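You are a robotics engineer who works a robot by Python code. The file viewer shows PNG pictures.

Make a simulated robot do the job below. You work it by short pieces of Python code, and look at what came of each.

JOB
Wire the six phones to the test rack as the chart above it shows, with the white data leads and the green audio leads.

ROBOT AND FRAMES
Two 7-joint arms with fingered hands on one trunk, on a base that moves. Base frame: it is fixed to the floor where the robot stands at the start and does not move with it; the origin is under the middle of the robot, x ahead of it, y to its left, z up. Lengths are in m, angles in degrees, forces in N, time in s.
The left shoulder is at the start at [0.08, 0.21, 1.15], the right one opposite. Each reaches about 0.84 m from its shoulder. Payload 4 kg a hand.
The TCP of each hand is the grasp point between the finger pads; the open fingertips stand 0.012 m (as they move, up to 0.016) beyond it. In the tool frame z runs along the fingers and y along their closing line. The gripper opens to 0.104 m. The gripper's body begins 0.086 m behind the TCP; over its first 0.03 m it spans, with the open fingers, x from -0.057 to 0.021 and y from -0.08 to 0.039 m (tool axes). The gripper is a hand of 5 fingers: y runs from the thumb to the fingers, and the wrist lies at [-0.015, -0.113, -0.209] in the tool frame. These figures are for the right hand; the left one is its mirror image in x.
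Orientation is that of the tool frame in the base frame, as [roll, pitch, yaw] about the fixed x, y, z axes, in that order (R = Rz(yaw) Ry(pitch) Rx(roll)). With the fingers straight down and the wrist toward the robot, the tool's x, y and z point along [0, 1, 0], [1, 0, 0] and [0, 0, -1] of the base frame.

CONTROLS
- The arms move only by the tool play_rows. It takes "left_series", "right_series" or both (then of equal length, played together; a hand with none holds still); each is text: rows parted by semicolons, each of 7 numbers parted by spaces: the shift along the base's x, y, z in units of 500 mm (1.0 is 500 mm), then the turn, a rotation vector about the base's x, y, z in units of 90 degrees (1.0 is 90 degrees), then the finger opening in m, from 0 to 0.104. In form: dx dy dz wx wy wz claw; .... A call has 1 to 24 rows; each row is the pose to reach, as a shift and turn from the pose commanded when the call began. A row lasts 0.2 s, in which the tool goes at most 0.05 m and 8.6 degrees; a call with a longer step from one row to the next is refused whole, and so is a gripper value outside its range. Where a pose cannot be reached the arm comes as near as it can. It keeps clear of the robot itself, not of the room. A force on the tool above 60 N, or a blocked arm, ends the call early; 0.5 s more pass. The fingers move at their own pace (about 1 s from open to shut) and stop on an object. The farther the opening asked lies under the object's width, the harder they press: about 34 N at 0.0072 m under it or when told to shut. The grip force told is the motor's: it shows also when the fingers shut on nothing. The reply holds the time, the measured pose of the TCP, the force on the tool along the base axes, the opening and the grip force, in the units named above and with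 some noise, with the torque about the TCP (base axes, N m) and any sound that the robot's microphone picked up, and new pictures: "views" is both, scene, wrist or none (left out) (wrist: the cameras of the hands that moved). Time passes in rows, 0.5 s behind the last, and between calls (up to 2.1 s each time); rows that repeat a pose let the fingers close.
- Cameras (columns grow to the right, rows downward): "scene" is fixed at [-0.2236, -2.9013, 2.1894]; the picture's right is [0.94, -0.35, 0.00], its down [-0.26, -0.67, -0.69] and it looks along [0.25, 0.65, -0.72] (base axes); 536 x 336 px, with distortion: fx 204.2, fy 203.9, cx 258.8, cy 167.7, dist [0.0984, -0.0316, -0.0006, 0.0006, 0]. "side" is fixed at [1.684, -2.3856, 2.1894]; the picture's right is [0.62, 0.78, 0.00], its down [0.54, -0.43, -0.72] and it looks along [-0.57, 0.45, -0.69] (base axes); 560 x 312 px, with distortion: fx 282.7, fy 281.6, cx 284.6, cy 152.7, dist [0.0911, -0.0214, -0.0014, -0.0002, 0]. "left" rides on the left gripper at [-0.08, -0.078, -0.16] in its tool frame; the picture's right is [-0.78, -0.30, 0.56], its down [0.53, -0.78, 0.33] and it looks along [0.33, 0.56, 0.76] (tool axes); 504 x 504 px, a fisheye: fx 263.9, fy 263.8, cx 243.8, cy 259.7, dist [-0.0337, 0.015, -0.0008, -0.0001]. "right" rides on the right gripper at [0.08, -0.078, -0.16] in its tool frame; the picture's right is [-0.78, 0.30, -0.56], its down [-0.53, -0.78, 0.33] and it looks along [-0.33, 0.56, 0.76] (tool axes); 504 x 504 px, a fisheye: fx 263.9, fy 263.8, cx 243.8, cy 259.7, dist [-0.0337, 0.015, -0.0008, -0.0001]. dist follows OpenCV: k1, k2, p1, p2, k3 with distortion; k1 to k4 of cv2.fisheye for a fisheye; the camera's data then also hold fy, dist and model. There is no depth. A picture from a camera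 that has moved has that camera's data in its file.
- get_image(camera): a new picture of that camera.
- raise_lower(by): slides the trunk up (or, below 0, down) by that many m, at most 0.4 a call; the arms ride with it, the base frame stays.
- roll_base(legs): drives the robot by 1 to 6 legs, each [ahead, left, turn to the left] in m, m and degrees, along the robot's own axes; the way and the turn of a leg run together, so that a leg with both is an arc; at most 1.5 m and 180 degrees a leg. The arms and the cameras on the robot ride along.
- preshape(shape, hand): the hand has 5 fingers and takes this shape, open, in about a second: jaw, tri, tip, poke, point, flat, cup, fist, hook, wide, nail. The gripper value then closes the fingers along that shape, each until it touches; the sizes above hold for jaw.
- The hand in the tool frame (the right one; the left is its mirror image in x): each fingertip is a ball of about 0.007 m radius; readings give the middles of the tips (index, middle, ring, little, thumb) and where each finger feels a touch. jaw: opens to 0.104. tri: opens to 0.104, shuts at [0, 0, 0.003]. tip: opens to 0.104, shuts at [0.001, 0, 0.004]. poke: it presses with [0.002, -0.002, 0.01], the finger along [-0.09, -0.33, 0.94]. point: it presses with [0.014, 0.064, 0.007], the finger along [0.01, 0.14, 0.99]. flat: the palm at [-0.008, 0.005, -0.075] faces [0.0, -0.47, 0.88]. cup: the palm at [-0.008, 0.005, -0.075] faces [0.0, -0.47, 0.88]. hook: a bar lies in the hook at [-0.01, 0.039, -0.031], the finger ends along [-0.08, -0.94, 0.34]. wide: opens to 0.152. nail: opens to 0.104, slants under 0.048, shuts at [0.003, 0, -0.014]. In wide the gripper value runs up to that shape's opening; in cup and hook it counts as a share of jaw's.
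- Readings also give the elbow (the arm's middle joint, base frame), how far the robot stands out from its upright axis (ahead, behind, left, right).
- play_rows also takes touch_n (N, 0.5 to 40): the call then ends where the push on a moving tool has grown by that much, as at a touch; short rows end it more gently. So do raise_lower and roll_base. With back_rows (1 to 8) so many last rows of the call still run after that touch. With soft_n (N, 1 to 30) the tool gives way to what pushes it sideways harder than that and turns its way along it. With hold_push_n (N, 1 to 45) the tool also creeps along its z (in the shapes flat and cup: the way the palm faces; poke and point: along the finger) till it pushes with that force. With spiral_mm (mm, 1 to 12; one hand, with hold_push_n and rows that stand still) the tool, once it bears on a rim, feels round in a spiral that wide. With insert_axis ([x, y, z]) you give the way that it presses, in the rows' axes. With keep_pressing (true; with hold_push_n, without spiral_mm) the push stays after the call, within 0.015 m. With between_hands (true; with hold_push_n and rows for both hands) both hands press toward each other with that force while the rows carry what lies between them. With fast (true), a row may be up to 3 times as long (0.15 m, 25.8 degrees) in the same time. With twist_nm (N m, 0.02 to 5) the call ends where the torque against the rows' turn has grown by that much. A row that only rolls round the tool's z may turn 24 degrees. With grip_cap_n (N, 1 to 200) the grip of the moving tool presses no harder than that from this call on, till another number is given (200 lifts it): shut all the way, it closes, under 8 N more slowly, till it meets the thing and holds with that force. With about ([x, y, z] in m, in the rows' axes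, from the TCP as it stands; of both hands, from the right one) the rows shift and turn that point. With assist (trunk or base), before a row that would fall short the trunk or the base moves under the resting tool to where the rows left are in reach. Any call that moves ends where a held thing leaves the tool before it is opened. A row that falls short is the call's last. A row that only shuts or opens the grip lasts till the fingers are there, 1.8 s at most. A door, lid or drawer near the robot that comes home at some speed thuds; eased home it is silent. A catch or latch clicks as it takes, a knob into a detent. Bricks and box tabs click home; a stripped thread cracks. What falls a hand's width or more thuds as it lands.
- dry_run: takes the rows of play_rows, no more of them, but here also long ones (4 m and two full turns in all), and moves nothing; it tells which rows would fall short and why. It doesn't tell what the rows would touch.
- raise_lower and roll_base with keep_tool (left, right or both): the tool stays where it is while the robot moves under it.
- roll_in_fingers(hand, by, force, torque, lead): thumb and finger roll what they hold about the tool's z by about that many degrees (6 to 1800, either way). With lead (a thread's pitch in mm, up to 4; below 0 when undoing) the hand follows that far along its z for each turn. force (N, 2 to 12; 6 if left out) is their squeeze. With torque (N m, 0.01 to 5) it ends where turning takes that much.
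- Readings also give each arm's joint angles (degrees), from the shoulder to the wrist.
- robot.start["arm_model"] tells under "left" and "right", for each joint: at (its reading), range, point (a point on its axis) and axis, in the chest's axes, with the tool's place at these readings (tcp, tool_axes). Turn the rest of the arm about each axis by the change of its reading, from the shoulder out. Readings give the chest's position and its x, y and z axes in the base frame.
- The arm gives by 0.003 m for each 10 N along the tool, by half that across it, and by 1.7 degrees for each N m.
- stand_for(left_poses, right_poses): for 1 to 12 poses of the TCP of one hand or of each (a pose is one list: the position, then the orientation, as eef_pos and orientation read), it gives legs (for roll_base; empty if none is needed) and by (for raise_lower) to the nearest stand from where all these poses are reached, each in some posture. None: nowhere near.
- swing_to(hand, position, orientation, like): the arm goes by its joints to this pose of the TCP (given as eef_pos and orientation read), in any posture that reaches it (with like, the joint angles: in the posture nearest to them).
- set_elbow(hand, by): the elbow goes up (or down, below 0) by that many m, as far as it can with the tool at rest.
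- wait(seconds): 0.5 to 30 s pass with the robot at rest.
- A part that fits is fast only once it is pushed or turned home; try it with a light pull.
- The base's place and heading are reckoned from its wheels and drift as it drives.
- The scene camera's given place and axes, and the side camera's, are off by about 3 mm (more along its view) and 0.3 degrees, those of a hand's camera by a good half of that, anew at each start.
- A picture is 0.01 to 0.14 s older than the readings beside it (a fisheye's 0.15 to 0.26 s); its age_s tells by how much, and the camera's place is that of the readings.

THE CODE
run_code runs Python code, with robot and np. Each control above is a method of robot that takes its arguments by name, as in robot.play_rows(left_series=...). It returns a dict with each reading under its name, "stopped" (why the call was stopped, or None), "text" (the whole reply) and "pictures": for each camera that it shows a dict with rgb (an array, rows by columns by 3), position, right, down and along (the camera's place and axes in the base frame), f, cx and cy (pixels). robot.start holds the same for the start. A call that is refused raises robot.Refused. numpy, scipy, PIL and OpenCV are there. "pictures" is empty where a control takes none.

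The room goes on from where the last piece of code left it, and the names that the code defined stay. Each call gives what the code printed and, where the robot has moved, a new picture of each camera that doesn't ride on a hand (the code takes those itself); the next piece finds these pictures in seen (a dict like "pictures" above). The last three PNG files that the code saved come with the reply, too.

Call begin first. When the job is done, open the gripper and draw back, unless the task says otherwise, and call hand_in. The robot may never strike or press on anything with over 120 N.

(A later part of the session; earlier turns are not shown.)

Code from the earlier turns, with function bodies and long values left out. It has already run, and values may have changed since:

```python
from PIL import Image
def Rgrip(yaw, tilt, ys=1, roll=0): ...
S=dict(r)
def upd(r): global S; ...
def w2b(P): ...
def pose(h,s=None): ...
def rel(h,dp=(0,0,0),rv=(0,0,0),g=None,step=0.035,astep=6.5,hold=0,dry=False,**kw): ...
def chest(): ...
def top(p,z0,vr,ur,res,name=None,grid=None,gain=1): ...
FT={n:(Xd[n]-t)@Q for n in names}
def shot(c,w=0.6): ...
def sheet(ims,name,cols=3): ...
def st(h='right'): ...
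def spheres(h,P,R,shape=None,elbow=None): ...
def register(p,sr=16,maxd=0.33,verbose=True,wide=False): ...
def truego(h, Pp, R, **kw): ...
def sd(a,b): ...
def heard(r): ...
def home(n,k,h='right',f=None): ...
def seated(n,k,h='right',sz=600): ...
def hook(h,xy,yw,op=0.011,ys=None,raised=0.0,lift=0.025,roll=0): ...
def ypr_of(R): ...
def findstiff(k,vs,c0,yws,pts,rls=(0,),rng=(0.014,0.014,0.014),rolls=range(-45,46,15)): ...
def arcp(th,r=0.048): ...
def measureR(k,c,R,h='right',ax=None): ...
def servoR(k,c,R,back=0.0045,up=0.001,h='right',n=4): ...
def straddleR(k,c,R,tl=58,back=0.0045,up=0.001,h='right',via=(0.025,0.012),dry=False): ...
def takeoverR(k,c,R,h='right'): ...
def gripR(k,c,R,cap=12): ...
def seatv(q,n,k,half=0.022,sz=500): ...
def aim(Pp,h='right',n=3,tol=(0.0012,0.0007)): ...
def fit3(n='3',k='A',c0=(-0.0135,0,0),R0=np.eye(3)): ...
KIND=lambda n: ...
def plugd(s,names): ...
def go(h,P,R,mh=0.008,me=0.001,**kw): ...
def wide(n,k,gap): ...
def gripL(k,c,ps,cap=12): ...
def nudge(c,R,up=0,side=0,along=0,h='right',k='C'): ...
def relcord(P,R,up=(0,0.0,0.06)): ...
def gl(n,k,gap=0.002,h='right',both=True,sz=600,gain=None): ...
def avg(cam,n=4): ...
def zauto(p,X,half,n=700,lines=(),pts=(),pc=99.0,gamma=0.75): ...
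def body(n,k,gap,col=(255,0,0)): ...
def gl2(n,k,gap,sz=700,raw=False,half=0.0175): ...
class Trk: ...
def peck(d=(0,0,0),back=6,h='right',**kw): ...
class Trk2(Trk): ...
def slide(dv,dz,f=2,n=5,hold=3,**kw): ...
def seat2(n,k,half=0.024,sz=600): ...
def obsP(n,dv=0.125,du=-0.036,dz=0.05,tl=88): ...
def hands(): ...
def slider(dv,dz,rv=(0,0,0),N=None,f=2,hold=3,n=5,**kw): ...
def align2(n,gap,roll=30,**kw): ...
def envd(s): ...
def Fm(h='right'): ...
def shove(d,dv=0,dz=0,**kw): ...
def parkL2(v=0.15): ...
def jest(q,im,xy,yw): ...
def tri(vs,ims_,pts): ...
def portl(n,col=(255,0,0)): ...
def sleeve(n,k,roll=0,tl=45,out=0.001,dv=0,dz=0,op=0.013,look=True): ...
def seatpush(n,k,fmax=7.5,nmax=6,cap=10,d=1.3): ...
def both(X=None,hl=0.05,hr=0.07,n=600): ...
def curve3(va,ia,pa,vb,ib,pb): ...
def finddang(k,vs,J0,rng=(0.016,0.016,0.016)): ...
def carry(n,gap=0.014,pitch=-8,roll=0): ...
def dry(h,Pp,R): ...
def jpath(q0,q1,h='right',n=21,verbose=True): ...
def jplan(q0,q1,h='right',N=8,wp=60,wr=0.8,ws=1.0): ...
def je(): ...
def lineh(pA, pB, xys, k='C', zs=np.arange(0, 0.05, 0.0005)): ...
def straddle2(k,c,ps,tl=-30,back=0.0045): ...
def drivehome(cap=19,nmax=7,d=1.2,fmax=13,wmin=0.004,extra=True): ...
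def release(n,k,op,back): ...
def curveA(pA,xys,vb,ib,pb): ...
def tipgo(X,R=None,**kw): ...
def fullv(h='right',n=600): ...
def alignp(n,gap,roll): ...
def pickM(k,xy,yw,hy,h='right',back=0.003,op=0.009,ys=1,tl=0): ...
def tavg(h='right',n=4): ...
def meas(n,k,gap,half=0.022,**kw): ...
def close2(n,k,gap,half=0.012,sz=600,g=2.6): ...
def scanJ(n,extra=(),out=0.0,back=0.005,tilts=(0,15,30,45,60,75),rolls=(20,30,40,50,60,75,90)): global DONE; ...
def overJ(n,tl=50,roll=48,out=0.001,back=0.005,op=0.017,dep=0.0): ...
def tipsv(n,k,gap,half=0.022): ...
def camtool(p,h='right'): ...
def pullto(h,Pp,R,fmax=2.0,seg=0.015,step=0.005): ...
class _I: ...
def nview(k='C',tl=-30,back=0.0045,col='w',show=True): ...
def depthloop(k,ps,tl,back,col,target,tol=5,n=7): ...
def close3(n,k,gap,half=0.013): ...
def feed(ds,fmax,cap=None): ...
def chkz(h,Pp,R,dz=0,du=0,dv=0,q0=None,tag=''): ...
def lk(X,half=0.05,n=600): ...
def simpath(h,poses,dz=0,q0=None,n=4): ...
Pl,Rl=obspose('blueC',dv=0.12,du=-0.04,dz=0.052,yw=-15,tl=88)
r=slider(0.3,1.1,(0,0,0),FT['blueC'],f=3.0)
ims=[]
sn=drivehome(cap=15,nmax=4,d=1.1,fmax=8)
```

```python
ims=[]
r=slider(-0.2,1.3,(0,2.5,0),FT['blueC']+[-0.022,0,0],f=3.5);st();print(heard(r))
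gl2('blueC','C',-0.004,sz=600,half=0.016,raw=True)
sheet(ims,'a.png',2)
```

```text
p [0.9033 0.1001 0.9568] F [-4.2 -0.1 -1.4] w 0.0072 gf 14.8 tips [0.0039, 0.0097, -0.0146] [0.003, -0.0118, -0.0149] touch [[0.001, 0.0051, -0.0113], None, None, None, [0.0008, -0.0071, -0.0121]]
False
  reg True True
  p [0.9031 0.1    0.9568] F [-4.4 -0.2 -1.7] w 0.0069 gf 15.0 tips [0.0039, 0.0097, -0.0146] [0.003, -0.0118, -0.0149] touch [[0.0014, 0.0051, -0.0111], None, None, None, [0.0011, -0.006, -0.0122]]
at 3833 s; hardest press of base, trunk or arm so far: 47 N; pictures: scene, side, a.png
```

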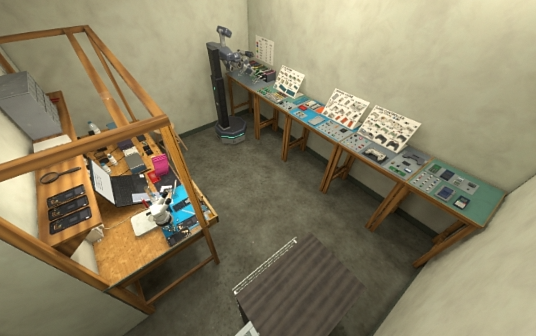

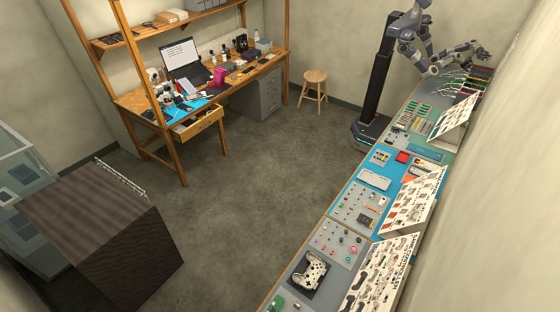

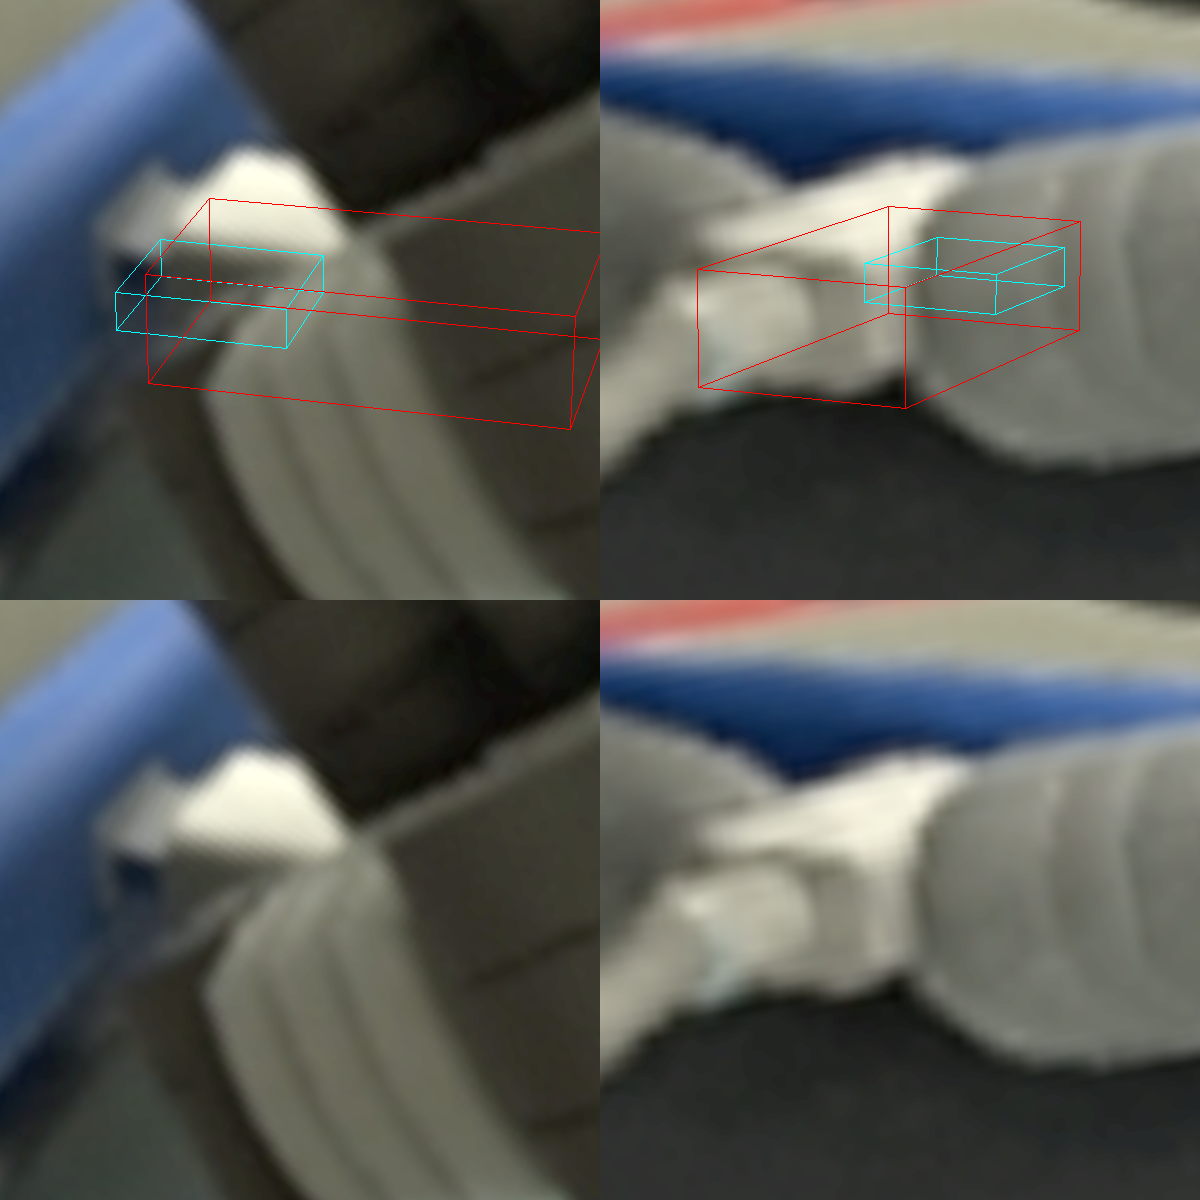

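```python
ims=[]
r=slider(0,-0.9,(0,5,0),FT['blueC']+[-0.024,0,0.001],f=4.0,n=8);st();print(heard(r))
gl2('blueC','C',-0.004,sz=600,half=0.016,raw=True)
sheet(ims,'a.png',2)
```

```text
p [0.9032 0.1001 0.9545] F [-4.   0.2 -1.1] w 0.0068 gf 15.3 tips [0.0049, 0.0087, -0.0143] [0.0009, -0.0113, -0.0164] touch [[0.0026, 0.0052, -0.0132], None, None, None, [0.0005, -0.0067, -0.014]]
False
  reg True True
  p [0.9032 0.1002 0.9544] F [-3.2 -0.1 -1.6] w 0.0068 gf 15.2 tips [0.0049, 0.0087, -0.0143] [0.0026, -0.0113, -0.0159] touch [[0.002, 0.005, -0.0124], None, None, None, [0.0028, -0.0074, -0.0144]]
at 3836 s; hardest press of base, trunk or arm so far: 47 N; pictures: scene, side, a.png
```

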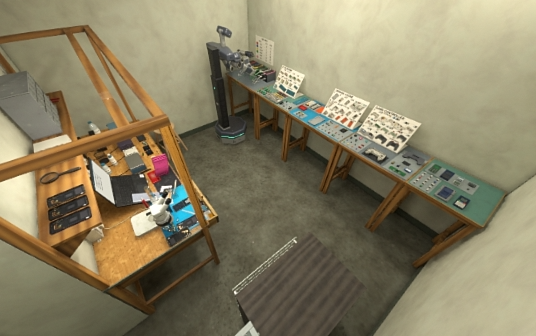

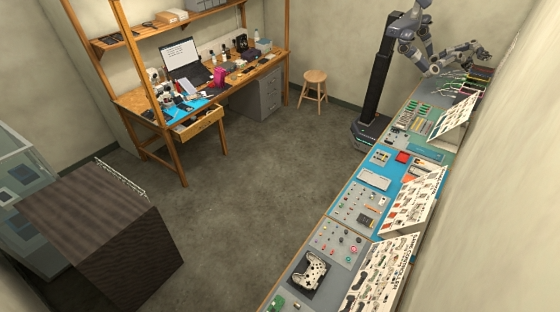

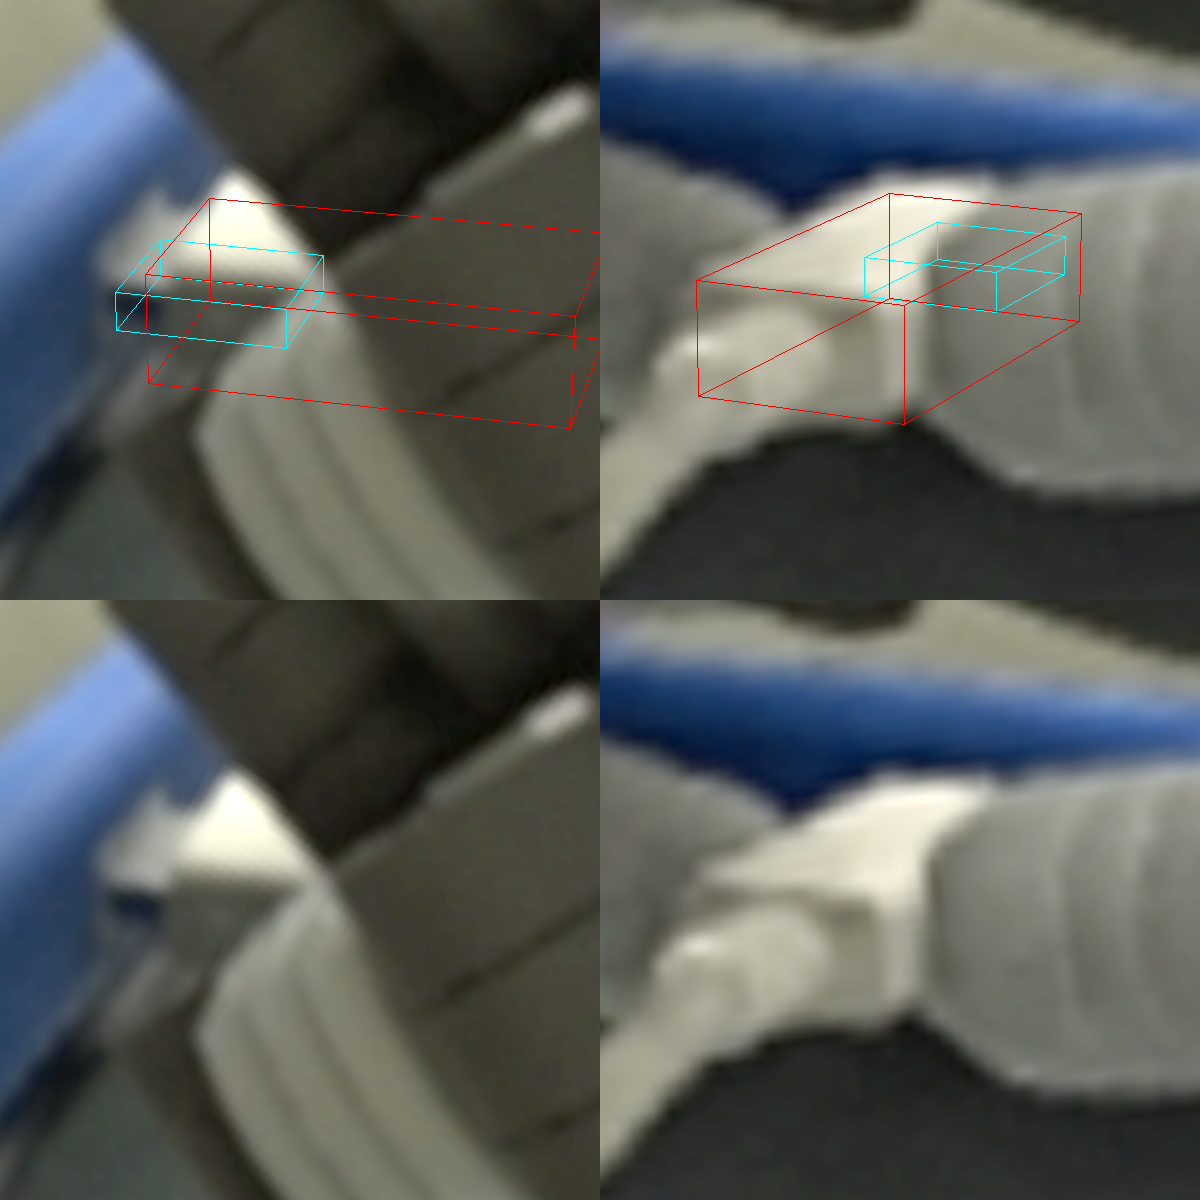

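```python
ims=[]
r=slider(0,-0.1,(3,3,0),FT['blueC']+[-0.024,0,0.0],f=4.5,n=6);st();print(heard(r))
r=shove(1.1)
if not heard(r): r=shove(1.1)
gl2('blueC','C',-0.004,sz=600,half=0.016,raw=True)
sheet(ims,'a.png',2)
```

```text
p [0.9016 0.1012 0.9529] F [-4.  -0.1 -1.1] w 0.0068 gf 14.8 tips [0.0049, 0.0087, -0.0143] [0.0026, -0.0113, -0.0159] touch [[0.0031, 0.0047, -0.012], None, None, None, [0.003, -0.0073, -0.0149]]
False
  shove 1.1 F [-4.8  0.9 -1. ] w 0.0068 gf 14.6  [[0.0018, 0.0048, -0.0126], [0.0029, -0.0066, -0.0152]]
  shove 1.1 F [-6.   1.  -1.4] w 0.0068 gf 14.9  [[0.003, 0.0047, -0.0125], [0.0036, -0.0072, -0.0149]]
  reg True True
  p [0.9025 0.1005 0.9532] F [-5.6  1.2 -0.8] w 0.0068 gf 14.7 tips [0.0049, 0.0087, -0.0143] [0.0037, -0.0118, -0.0155] touch [[0.0031, 0.0053, -0.013], None, None, None, [0.0039, -0.0069, -0.0147]]
at 3842 s; hardest press of base, trunk or arm so far: 47 N; pictures: scene, side, a.png
```

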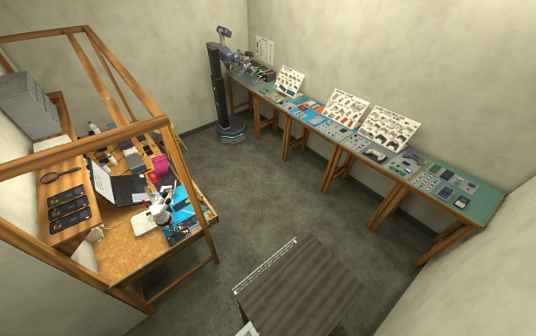

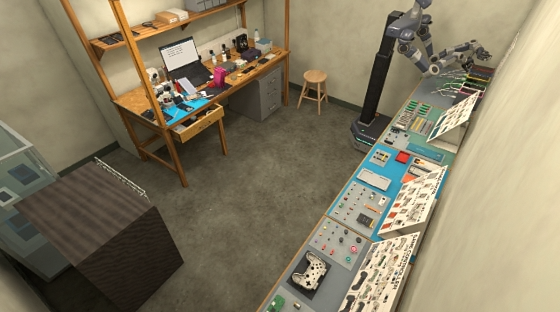

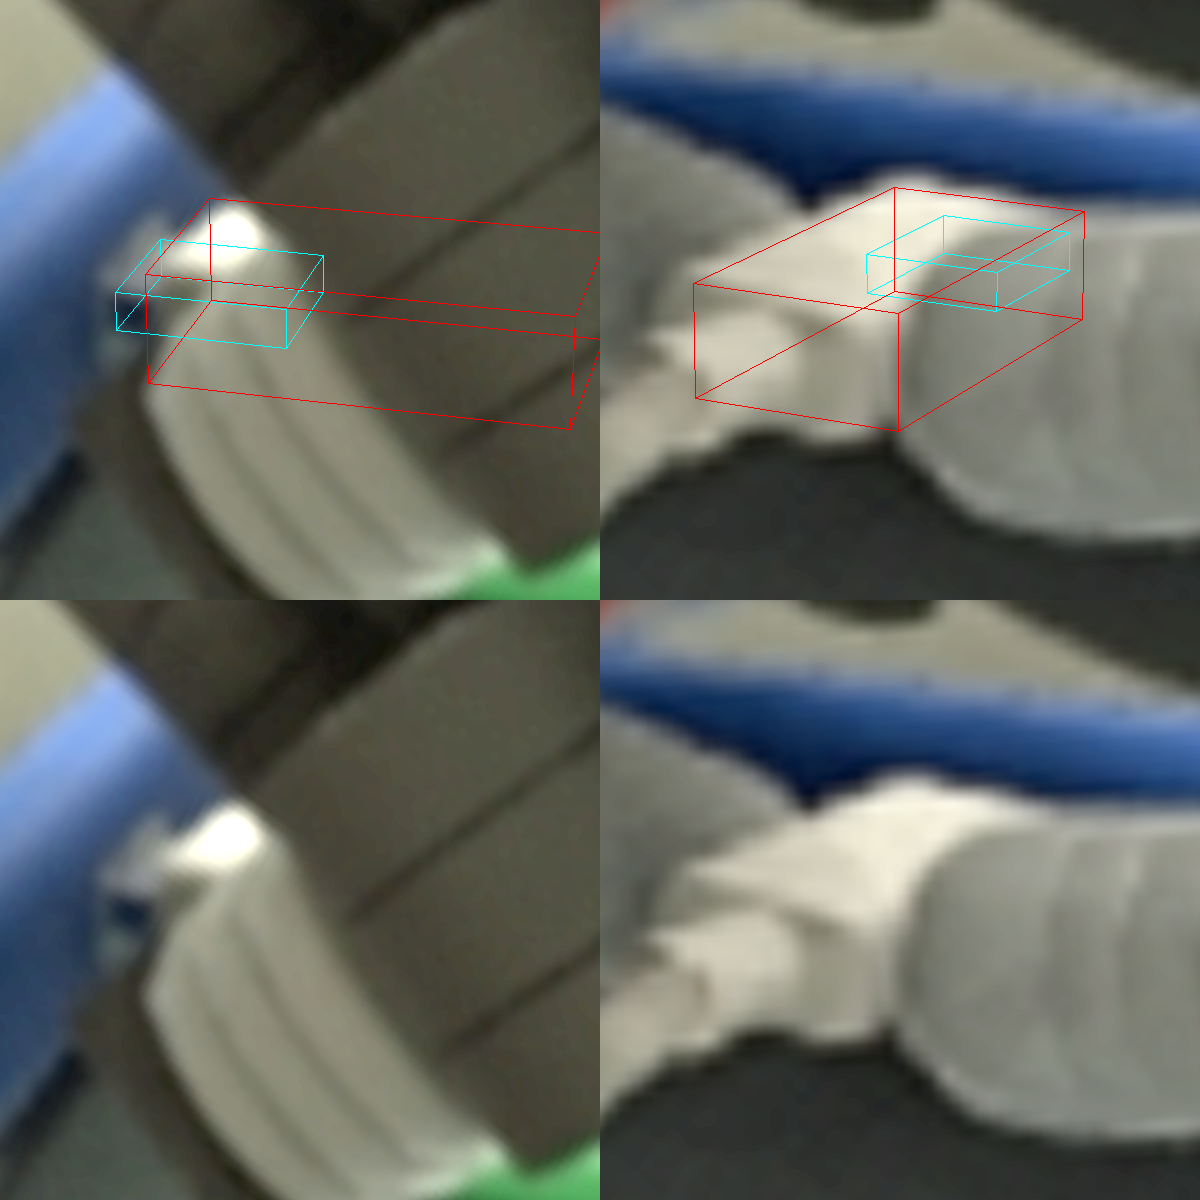

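```python
ims=[]
print({k:round(float(v),3) for k,v in envd(spheres('right',*pose('right'))).items() if v<0.03})
r=slider(0.0,0.2,(-2.5,0,0),FT['blueC']+[-0.024,0,0.0],f=6,n=4);st();print(heard(r))
for i in range(3):
    if heard(r) or Fm()[0]<-8.5: break
    r=shove(1.1)
gl2('blueC','C',-0.005,sz=600,half=0.016,raw=True)
sheet(ims,'a.png',2)
```

```text
{'rack': 0.005}
  p [0.9035 0.1011 0.9538] F [-5.7  2.4 -1.1] w 0.0069 gf 15.1 tips [0.0049, 0.0087, -0.0143] [0.0037, -0.0118, -0.0155] touch [[0.004, 0.0053, -0.0131], None, None, None, [0.0033, -0.0069, -0.0147]]
False
  shove 1.1 F [-6.6 -1.3 -0.5] w 0.0072 gf 15.1  [[0.0024, 0.0034, -0.0136], [0.0034, -0.0076, -0.015]]
  shove 1.1 F [-7.6  0.7 -1.5] w 0.0071 gf 15.2  [[0.0032, 0.0039, -0.0137], [0.0037, -0.008, -0.0151]]
  shove 1.1 F [-8.7  0.9 -1.7] w 0.0071 gf 15.2  [[0.0023, 0.0035, -0.0133], [0.0042, -0.0077, -0.0155]]
  reg True True
  p [0.9056 0.1017 0.9525] F [-8.4  1.2 -1.1] w 0.0073 gf 15.0 tips [0.0036, 0.0087, -0.014] [0.0043, -0.0129, -0.0148] touch [[0.0032, 0.0056, -0.0135], None, None, None, [0.0042, -0.0084, -0.014]]
at 3848 s; hardest press of base, trunk or arm so far: 47 N; pictures: scene, side, a.png
```

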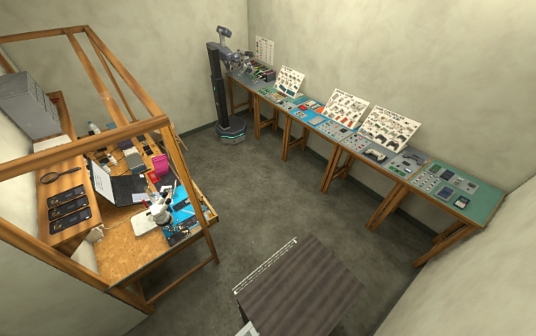

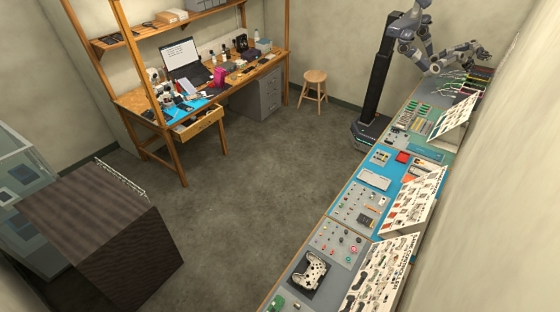

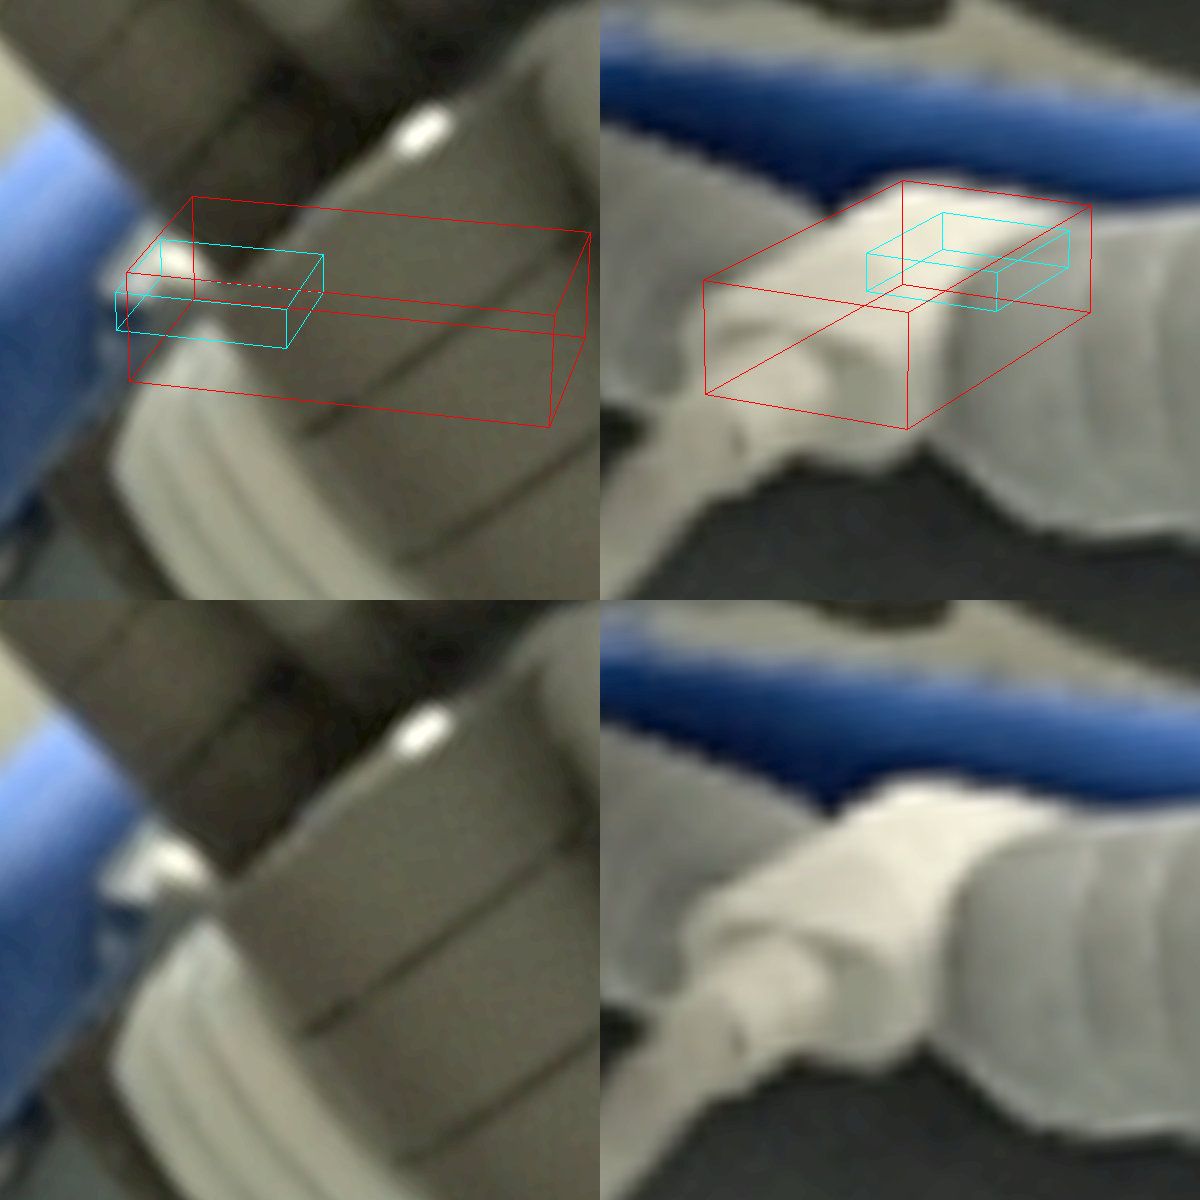

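```python
ims=[]
s=spheres('right',*pose('right'));lo=np.array([0.906,-0.338,0.8]);hi=np.array([1.1,0.245,0.970]);dd=np.linalg.norm(np.maximum(0,np.maximum(lo-s[:,:3],s[:,:3]-hi)),axis=1)-s[:,3]
for i in np.argsort(dd)[:4]: print(i,s[i].round(3),dd[i].round(4))
r=slider(0.0,0.9,(0,2,0),FT['blueC'],f=7.5,n=5);st();print(heard(r))
gl2('blueC','C',-0.0063,sz=600,half=0.016,raw=True)
sheet(ims,'a.png',2)
```

```text
15 [0.895 0.089 0.961 0.009] 0.0021
0 [0.894 0.113 0.962 0.009] 0.0028
16 [0.894 0.081 0.961 0.009] 0.0028
1 [0.894 0.12  0.963 0.009] 0.0032
  p [0.9055 0.1002 0.9547] F [-7.   0.8 -1.3] w 0.0071 gf 15.4 tips [0.0036, 0.0087, -0.014] [0.0043, -0.0129, -0.0148] touch [[0.0025, 0.0047, -0.013], None, None, None, [0.0039, -0.0077, -0.0152]]
False
  reg True True
  p [0.9056 0.1001 0.9547] F [-8.7  0.9 -1.9] w 0.0071 gf 15.6 tips [0.0036, 0.0087, -0.014] [0.0043, -0.0129, -0.0148] touch [[0.0033, 0.0046, -0.0129], None, None, None, [0.004, -0.0074, -0.0149]]
at 3851 s; hardest press of base, trunk or arm so far: 47 N; pictures: scene, side, a.png
```

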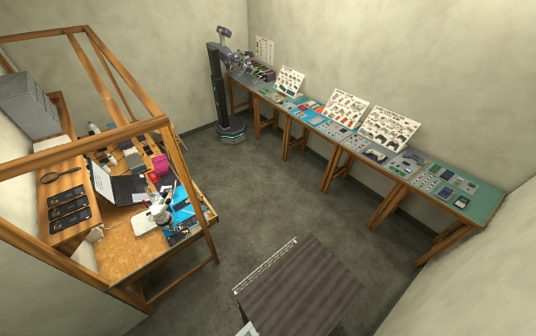

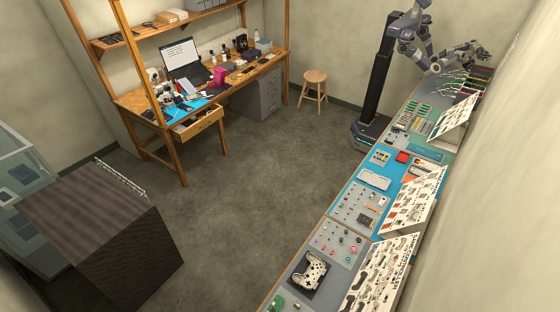

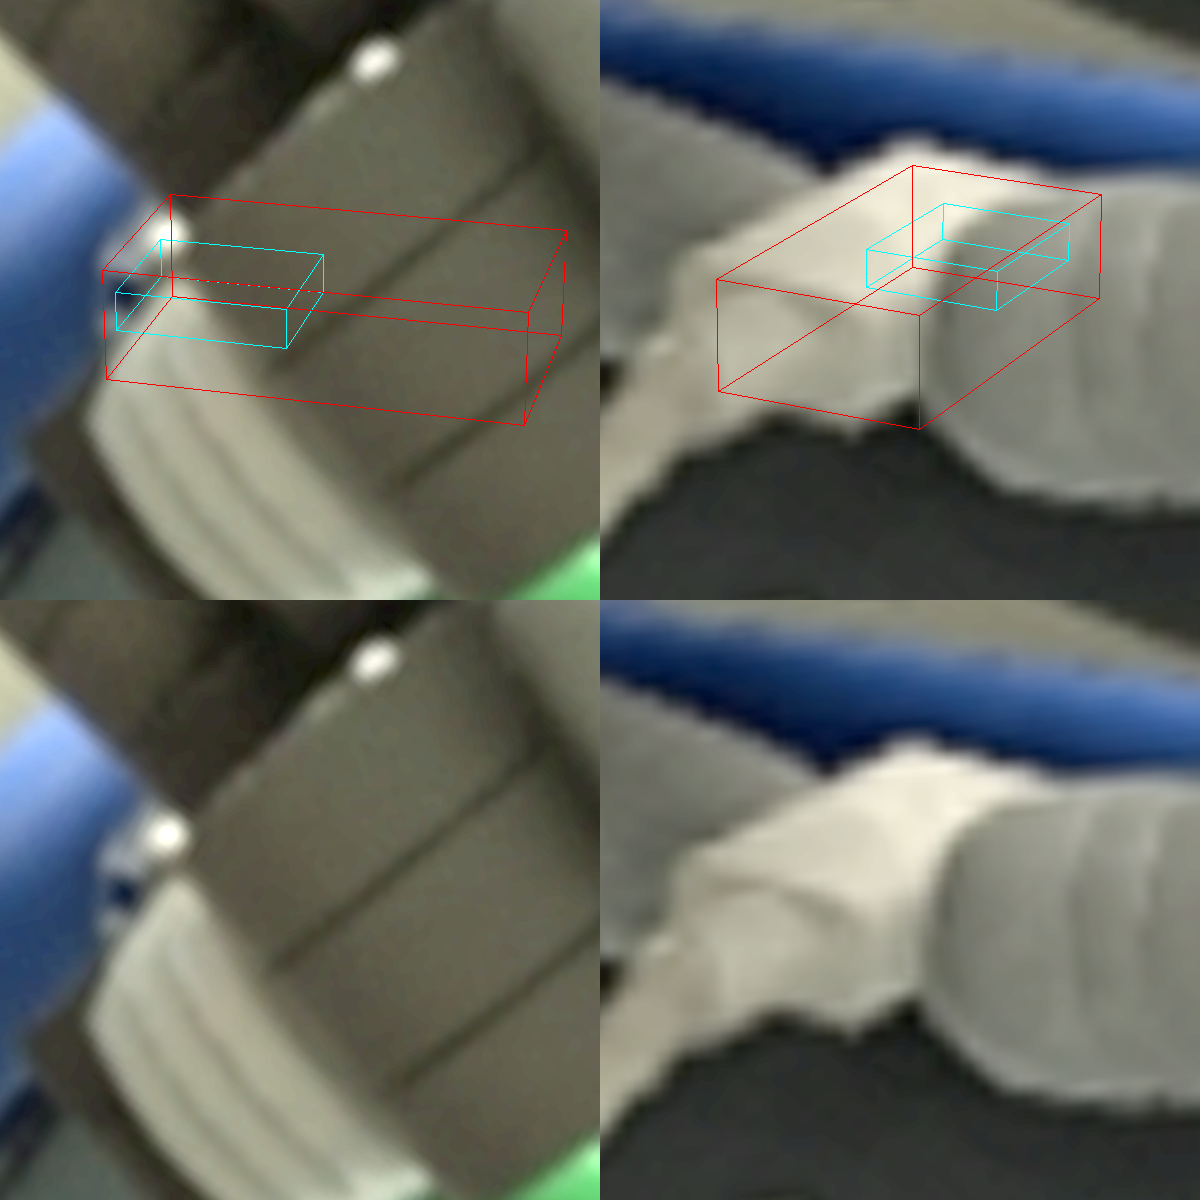

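```python
ims=[]
r=slider(-1.0,-0.3,(-2.5,0,0),FT['blueC']+[-0.01,0,0],f=8.5,n=5);st();print(heard(r))
gl2('blueC','C',-0.0063,sz=600,half=0.016,raw=True)
sheet(ims,'a.png',2)
```

```text
> heard: snap
  p [0.9094 0.0987 0.9532] F [-7.   1.9 -1.6] w 0.0072 gf 14.8 tips [0.0036, 0.0087, -0.014] [0.0034, -0.0125, -0.0156] touch [[0.0029, 0.005, -0.0133], None, None, None, [0.0044, -0.0076, -0.0149]]
True
  reg True True
  p [0.9094 0.0988 0.9532] F [-7.6  0.9 -2.1] w 0.0072 gf 14.7 tips [0.0036, 0.0087, -0.014] [0.0034, -0.0125, -0.0156] touch [[0.0032, 0.0048, -0.0124], None, None, None, [0.0048, -0.0074, -0.0154]]
at 3854 s; hardest press of base, trunk or arm so far: 47 N; pictures: scene, side, a.png
```

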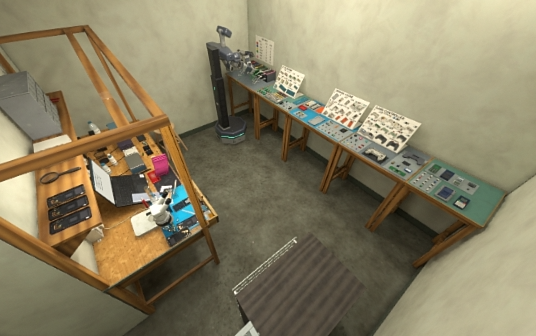

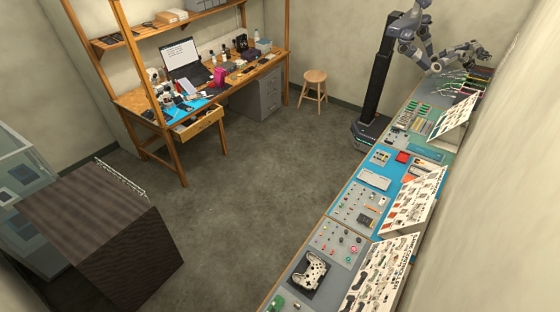

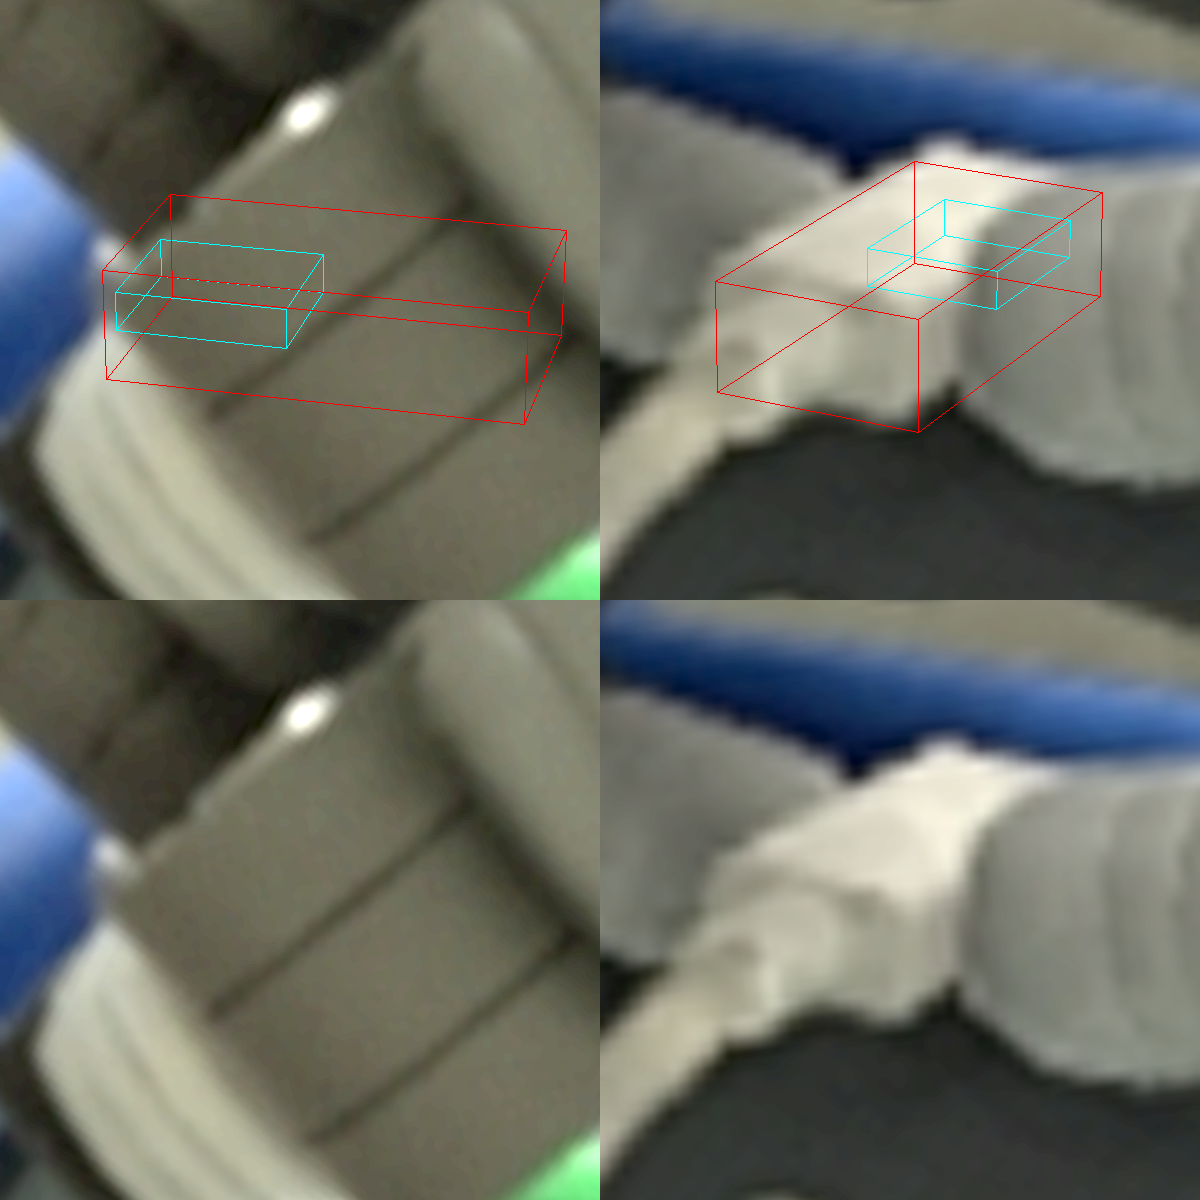

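```python
ims=[]
shove(0.7,0.2,-0.6)
release('blueC','C',0.018,(-0.012,-0.002,0.022))
rel('right',[-0.015,-0.005,0.012],step=0.008,hold=1)
seat2('blueC','C',half=0.02)
sheet(ims,'a.png',2)
```

```text
shove 0.7 F [-8.9  0.7 -1.7] w 0.0072 gf 15.3  [[0.0029, 0.0054, -0.0127], [0.0039, -0.0068, -0.0146]]
  p [0.9093 0.0992 0.9545] F [-5.7 -0.4  0.5] w 0.0201 gf 2.4 tips [0.0038, 0.0144, -0.0134] [0.0027, -0.0194, -0.016] touch [[-0.002, 0.0311, -0.0121], None, None, None, [-0.0027, -0.0409, -0.0136]]
  hands 0.006
STOPPED: stopped in row 3 (right hand): the held thing left the tool; the commanded pose is now the measured one
  p [0.9103 0.096  0.9566] F [ 0.1 -0.   0.8] w 0.0173 gf 0.1 tips [0.0021, 0.0156, -0.0123] [0.0021, -0.0171, -0.015] touch None
  reg True
  reg True
at 3859 s; hardest press of base, trunk or arm so far: 47 N; pictures: scene, side, a.png
```

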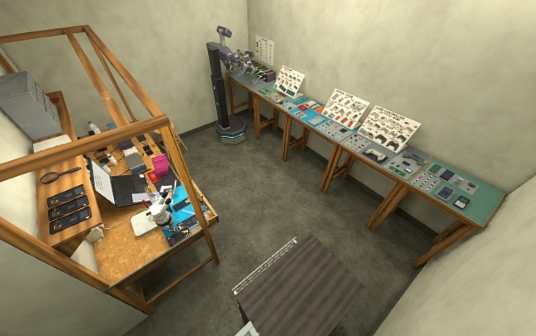

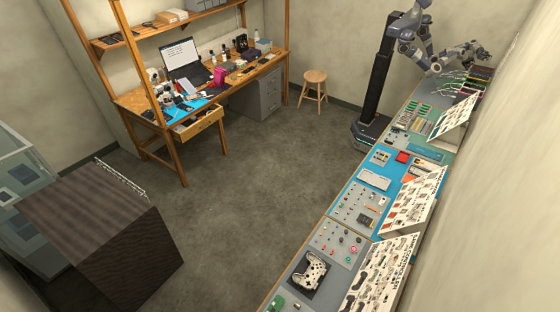

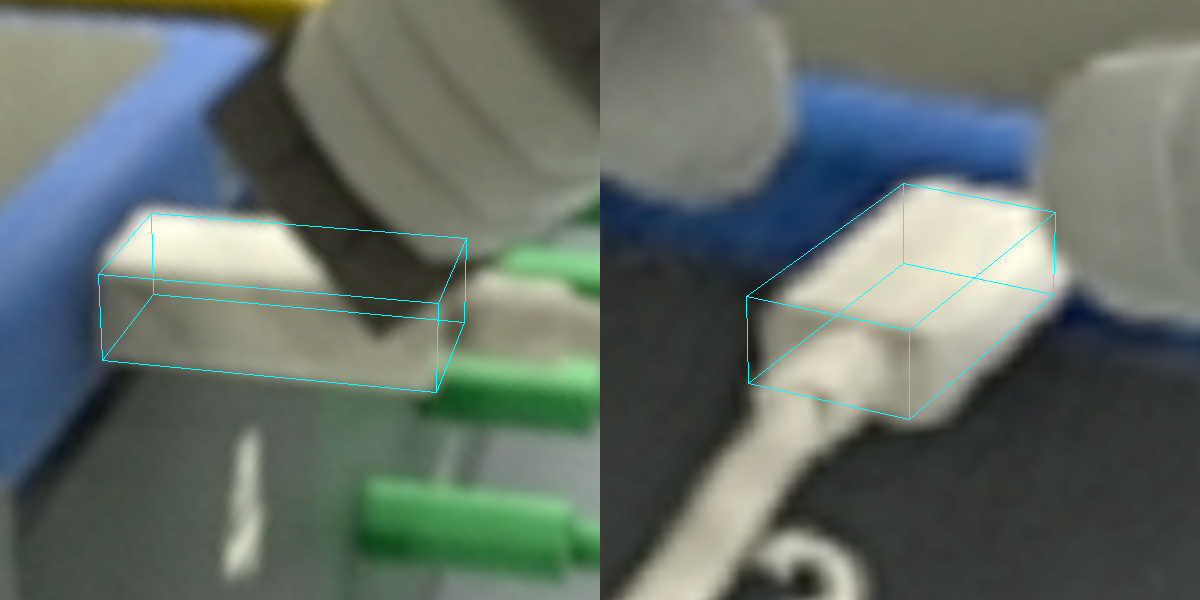

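```python
ims=[]
rel('right',[-0.02,-0.008,0.02],step=0.008,hold=1);st();print(hands())
P,R=pose('right');go('right',P+[-0.04,-0.05,0.02],R,mh=0.003)
seat2('blueC','C',half=0.02)
truego('right',[0.72,-0.03,1.0],Rgrip(15,25,1),g=0.03,hold=1)
pr=register(shot('right'),verbose=False);print(pr['ok'])
sheet(ims,'a.png',2)
Image.fromarray(pr['rgb']).resize((1000,1000),Image.LANCZOS).save('b.png')
top(pr,0.853,(0.30,-0.15),(0.92,0.55),0.0005,'c.png',grid=0.05,gain=1.2)
```

```text
p [0.874  0.0847 0.9908] F [ 0.1 -0.3 -0.4] w 0.0181 gf 0.2 tips [0.0021, 0.0156, -0.0123] [0.0027, -0.0178, -0.0154] touch None
0.013
  clear right {'hand': 0.017}
  reg True
  reg True
False
at 3865 s; hardest press of base, trunk or arm so far: 47 N; pictures: scene, side, a.png, b.png, c.png
```

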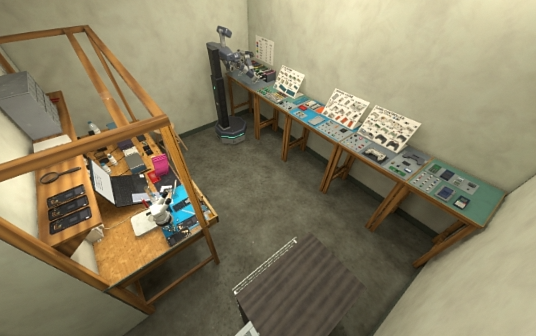

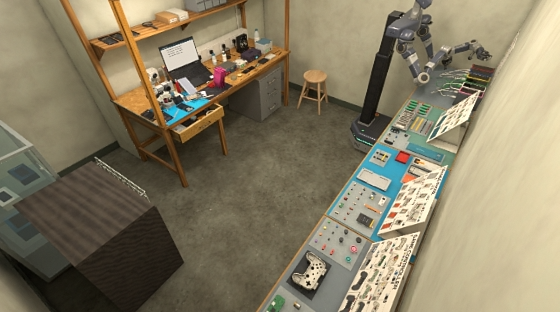

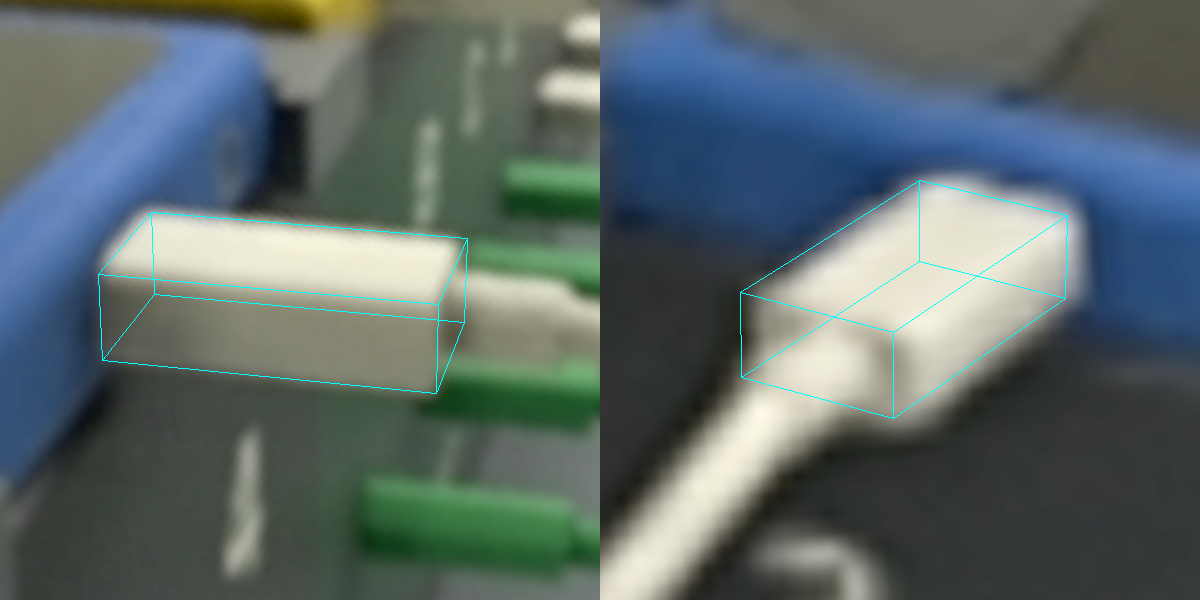

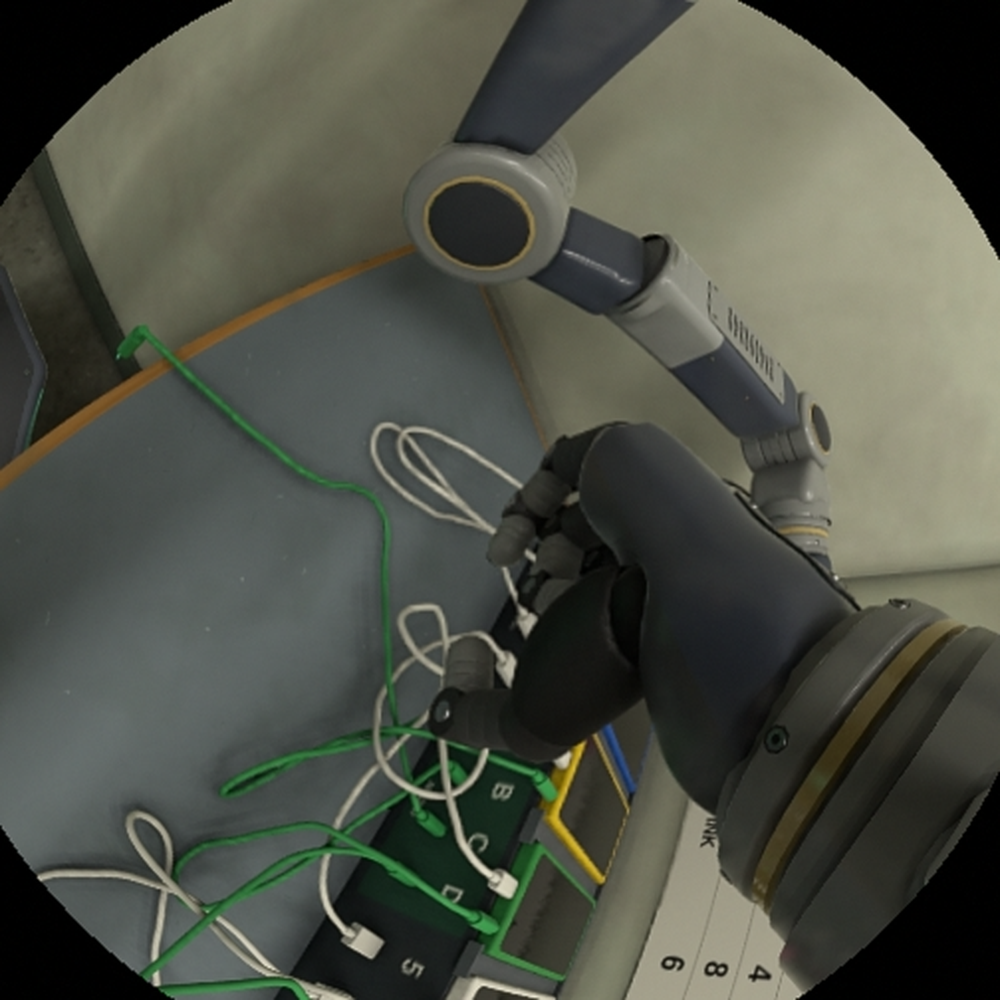

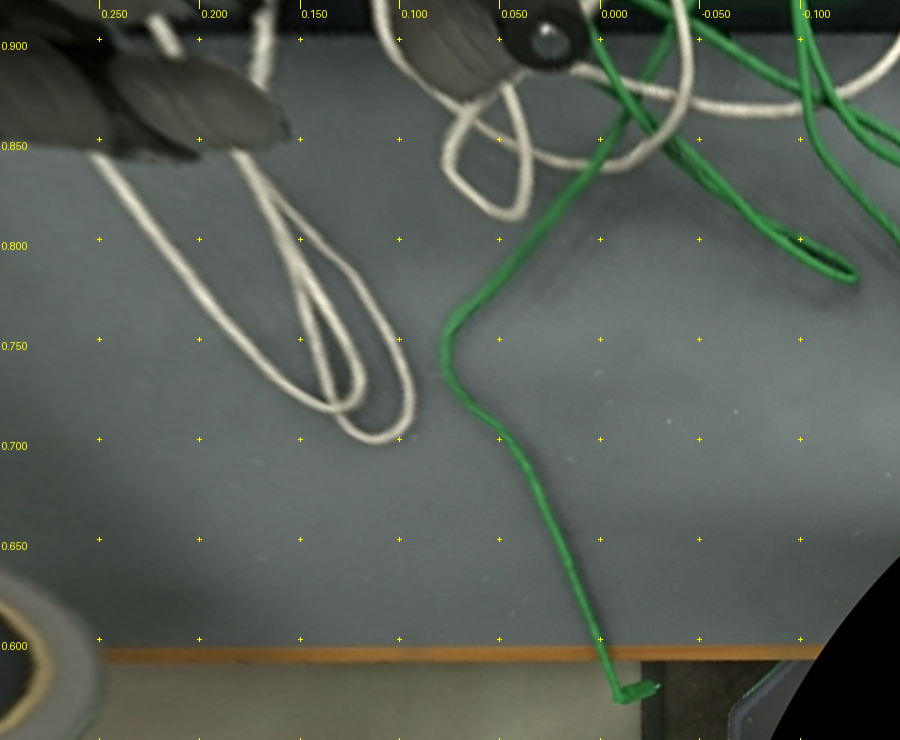

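```python
ims=[]
truego('right',[0.74,-0.17,1.0],Rgrip(15,25,1))
go('left',Pl+[-0.02,0.015,0.025],Rl)
go('left',np.array([0.90,0.15,1.11]),Rgrip(0,75,-1))
r=upd(robot.raise_lower(by=0.11,keep_tool='both'));print(r['stopped'],chest()[0],w2b(S['left_elbow']).round(2),S['left_joint angles'])
q=simpath('left',[([0.82,0.12,1.05],Rgrip(15,45,-1)),([0.72,0.06,0.97],Rgrip(24,15,-1)),([0.665,0.027,0.90],Rgrip(24,0,-1)),([0.665,0.027,0.845],Rgrip(24,0,-1)),([0.68,0.03,0.92],Rgrip(40,0,-1)),([0.69,0.035,1.0],Rgrip(70,0,-1)),([0.69,0.035,1.0],Rgrip(105,0,-1))])
sl=spheres('left',np.array([0.69,0.035,1.0]),Rgrip(105,0,-1))
for ps_ in (-35,-50):
    s,q=chkz('right',[0.70,-0.02,0.915],Rgrip(ps_,-35,1));print(sd(s,sl))
```

```text
None [ 0.3349 -0.1188  1.3274] [0.48 0.13 1.03] [33.2, 16.9, -0.3, 97.7, 70.2, -76.9, -141.8]
[0.82 0.12 1.05] e 0.0 m 32 [ 52.   9. -30. 115.  45. -82. -99.] elb [0.43 0.12 1.03] {}
[0.72 0.06 0.97] e 0.0 m 21 [ 38.  -3. -21. 118.  33. -94. -78.] elb [0.39 0.08 1.03] {}
[0.665 0.027 0.9  ] e 0.0 m 21 [  4. -10.   8. 110.  37. -90. -73.] elb [0.35 0.08 1.04] {}
[0.665 0.027 0.845] e 0.0 m 28 [-32. -15.  36. 101.  44. -76. -73.] elb [0.33 0.13 1.04] {'table': -0.001}
[0.68 0.03 0.92] e 0.0 m 31 [-47. -19.  47. 116.  40. -75. -45.] elb [0.33 0.16 1.05] {'table': 0.018}
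[0.69  0.035 1.   ] e 0.0 m 15 [-45. -14.  40. 132.  15. -84.  -7.] elb [0.35 0.14 1.04] {}
[0.69  0.035 1.   ] e 0.0 m 14 [-30. -10.   7. 131. -21. -91.  33.] elb [0.35 0.12 1.04] {}
 right e 0.0 m 54 [ 17.  25. -62.  76.  65. -61. -14.] elb [ 0.52 -0.39  1.05] {}
0.05309285483580784
 right e 0.0 m 59 [ 24.  15. -63.  85.  49. -56.  -1.] elb [ 0.46 -0.37  1.04] {}
0.05478151028519572
at 3872 s; hardest press of base, trunk or arm so far: 47 N; pictures: scene, side
```

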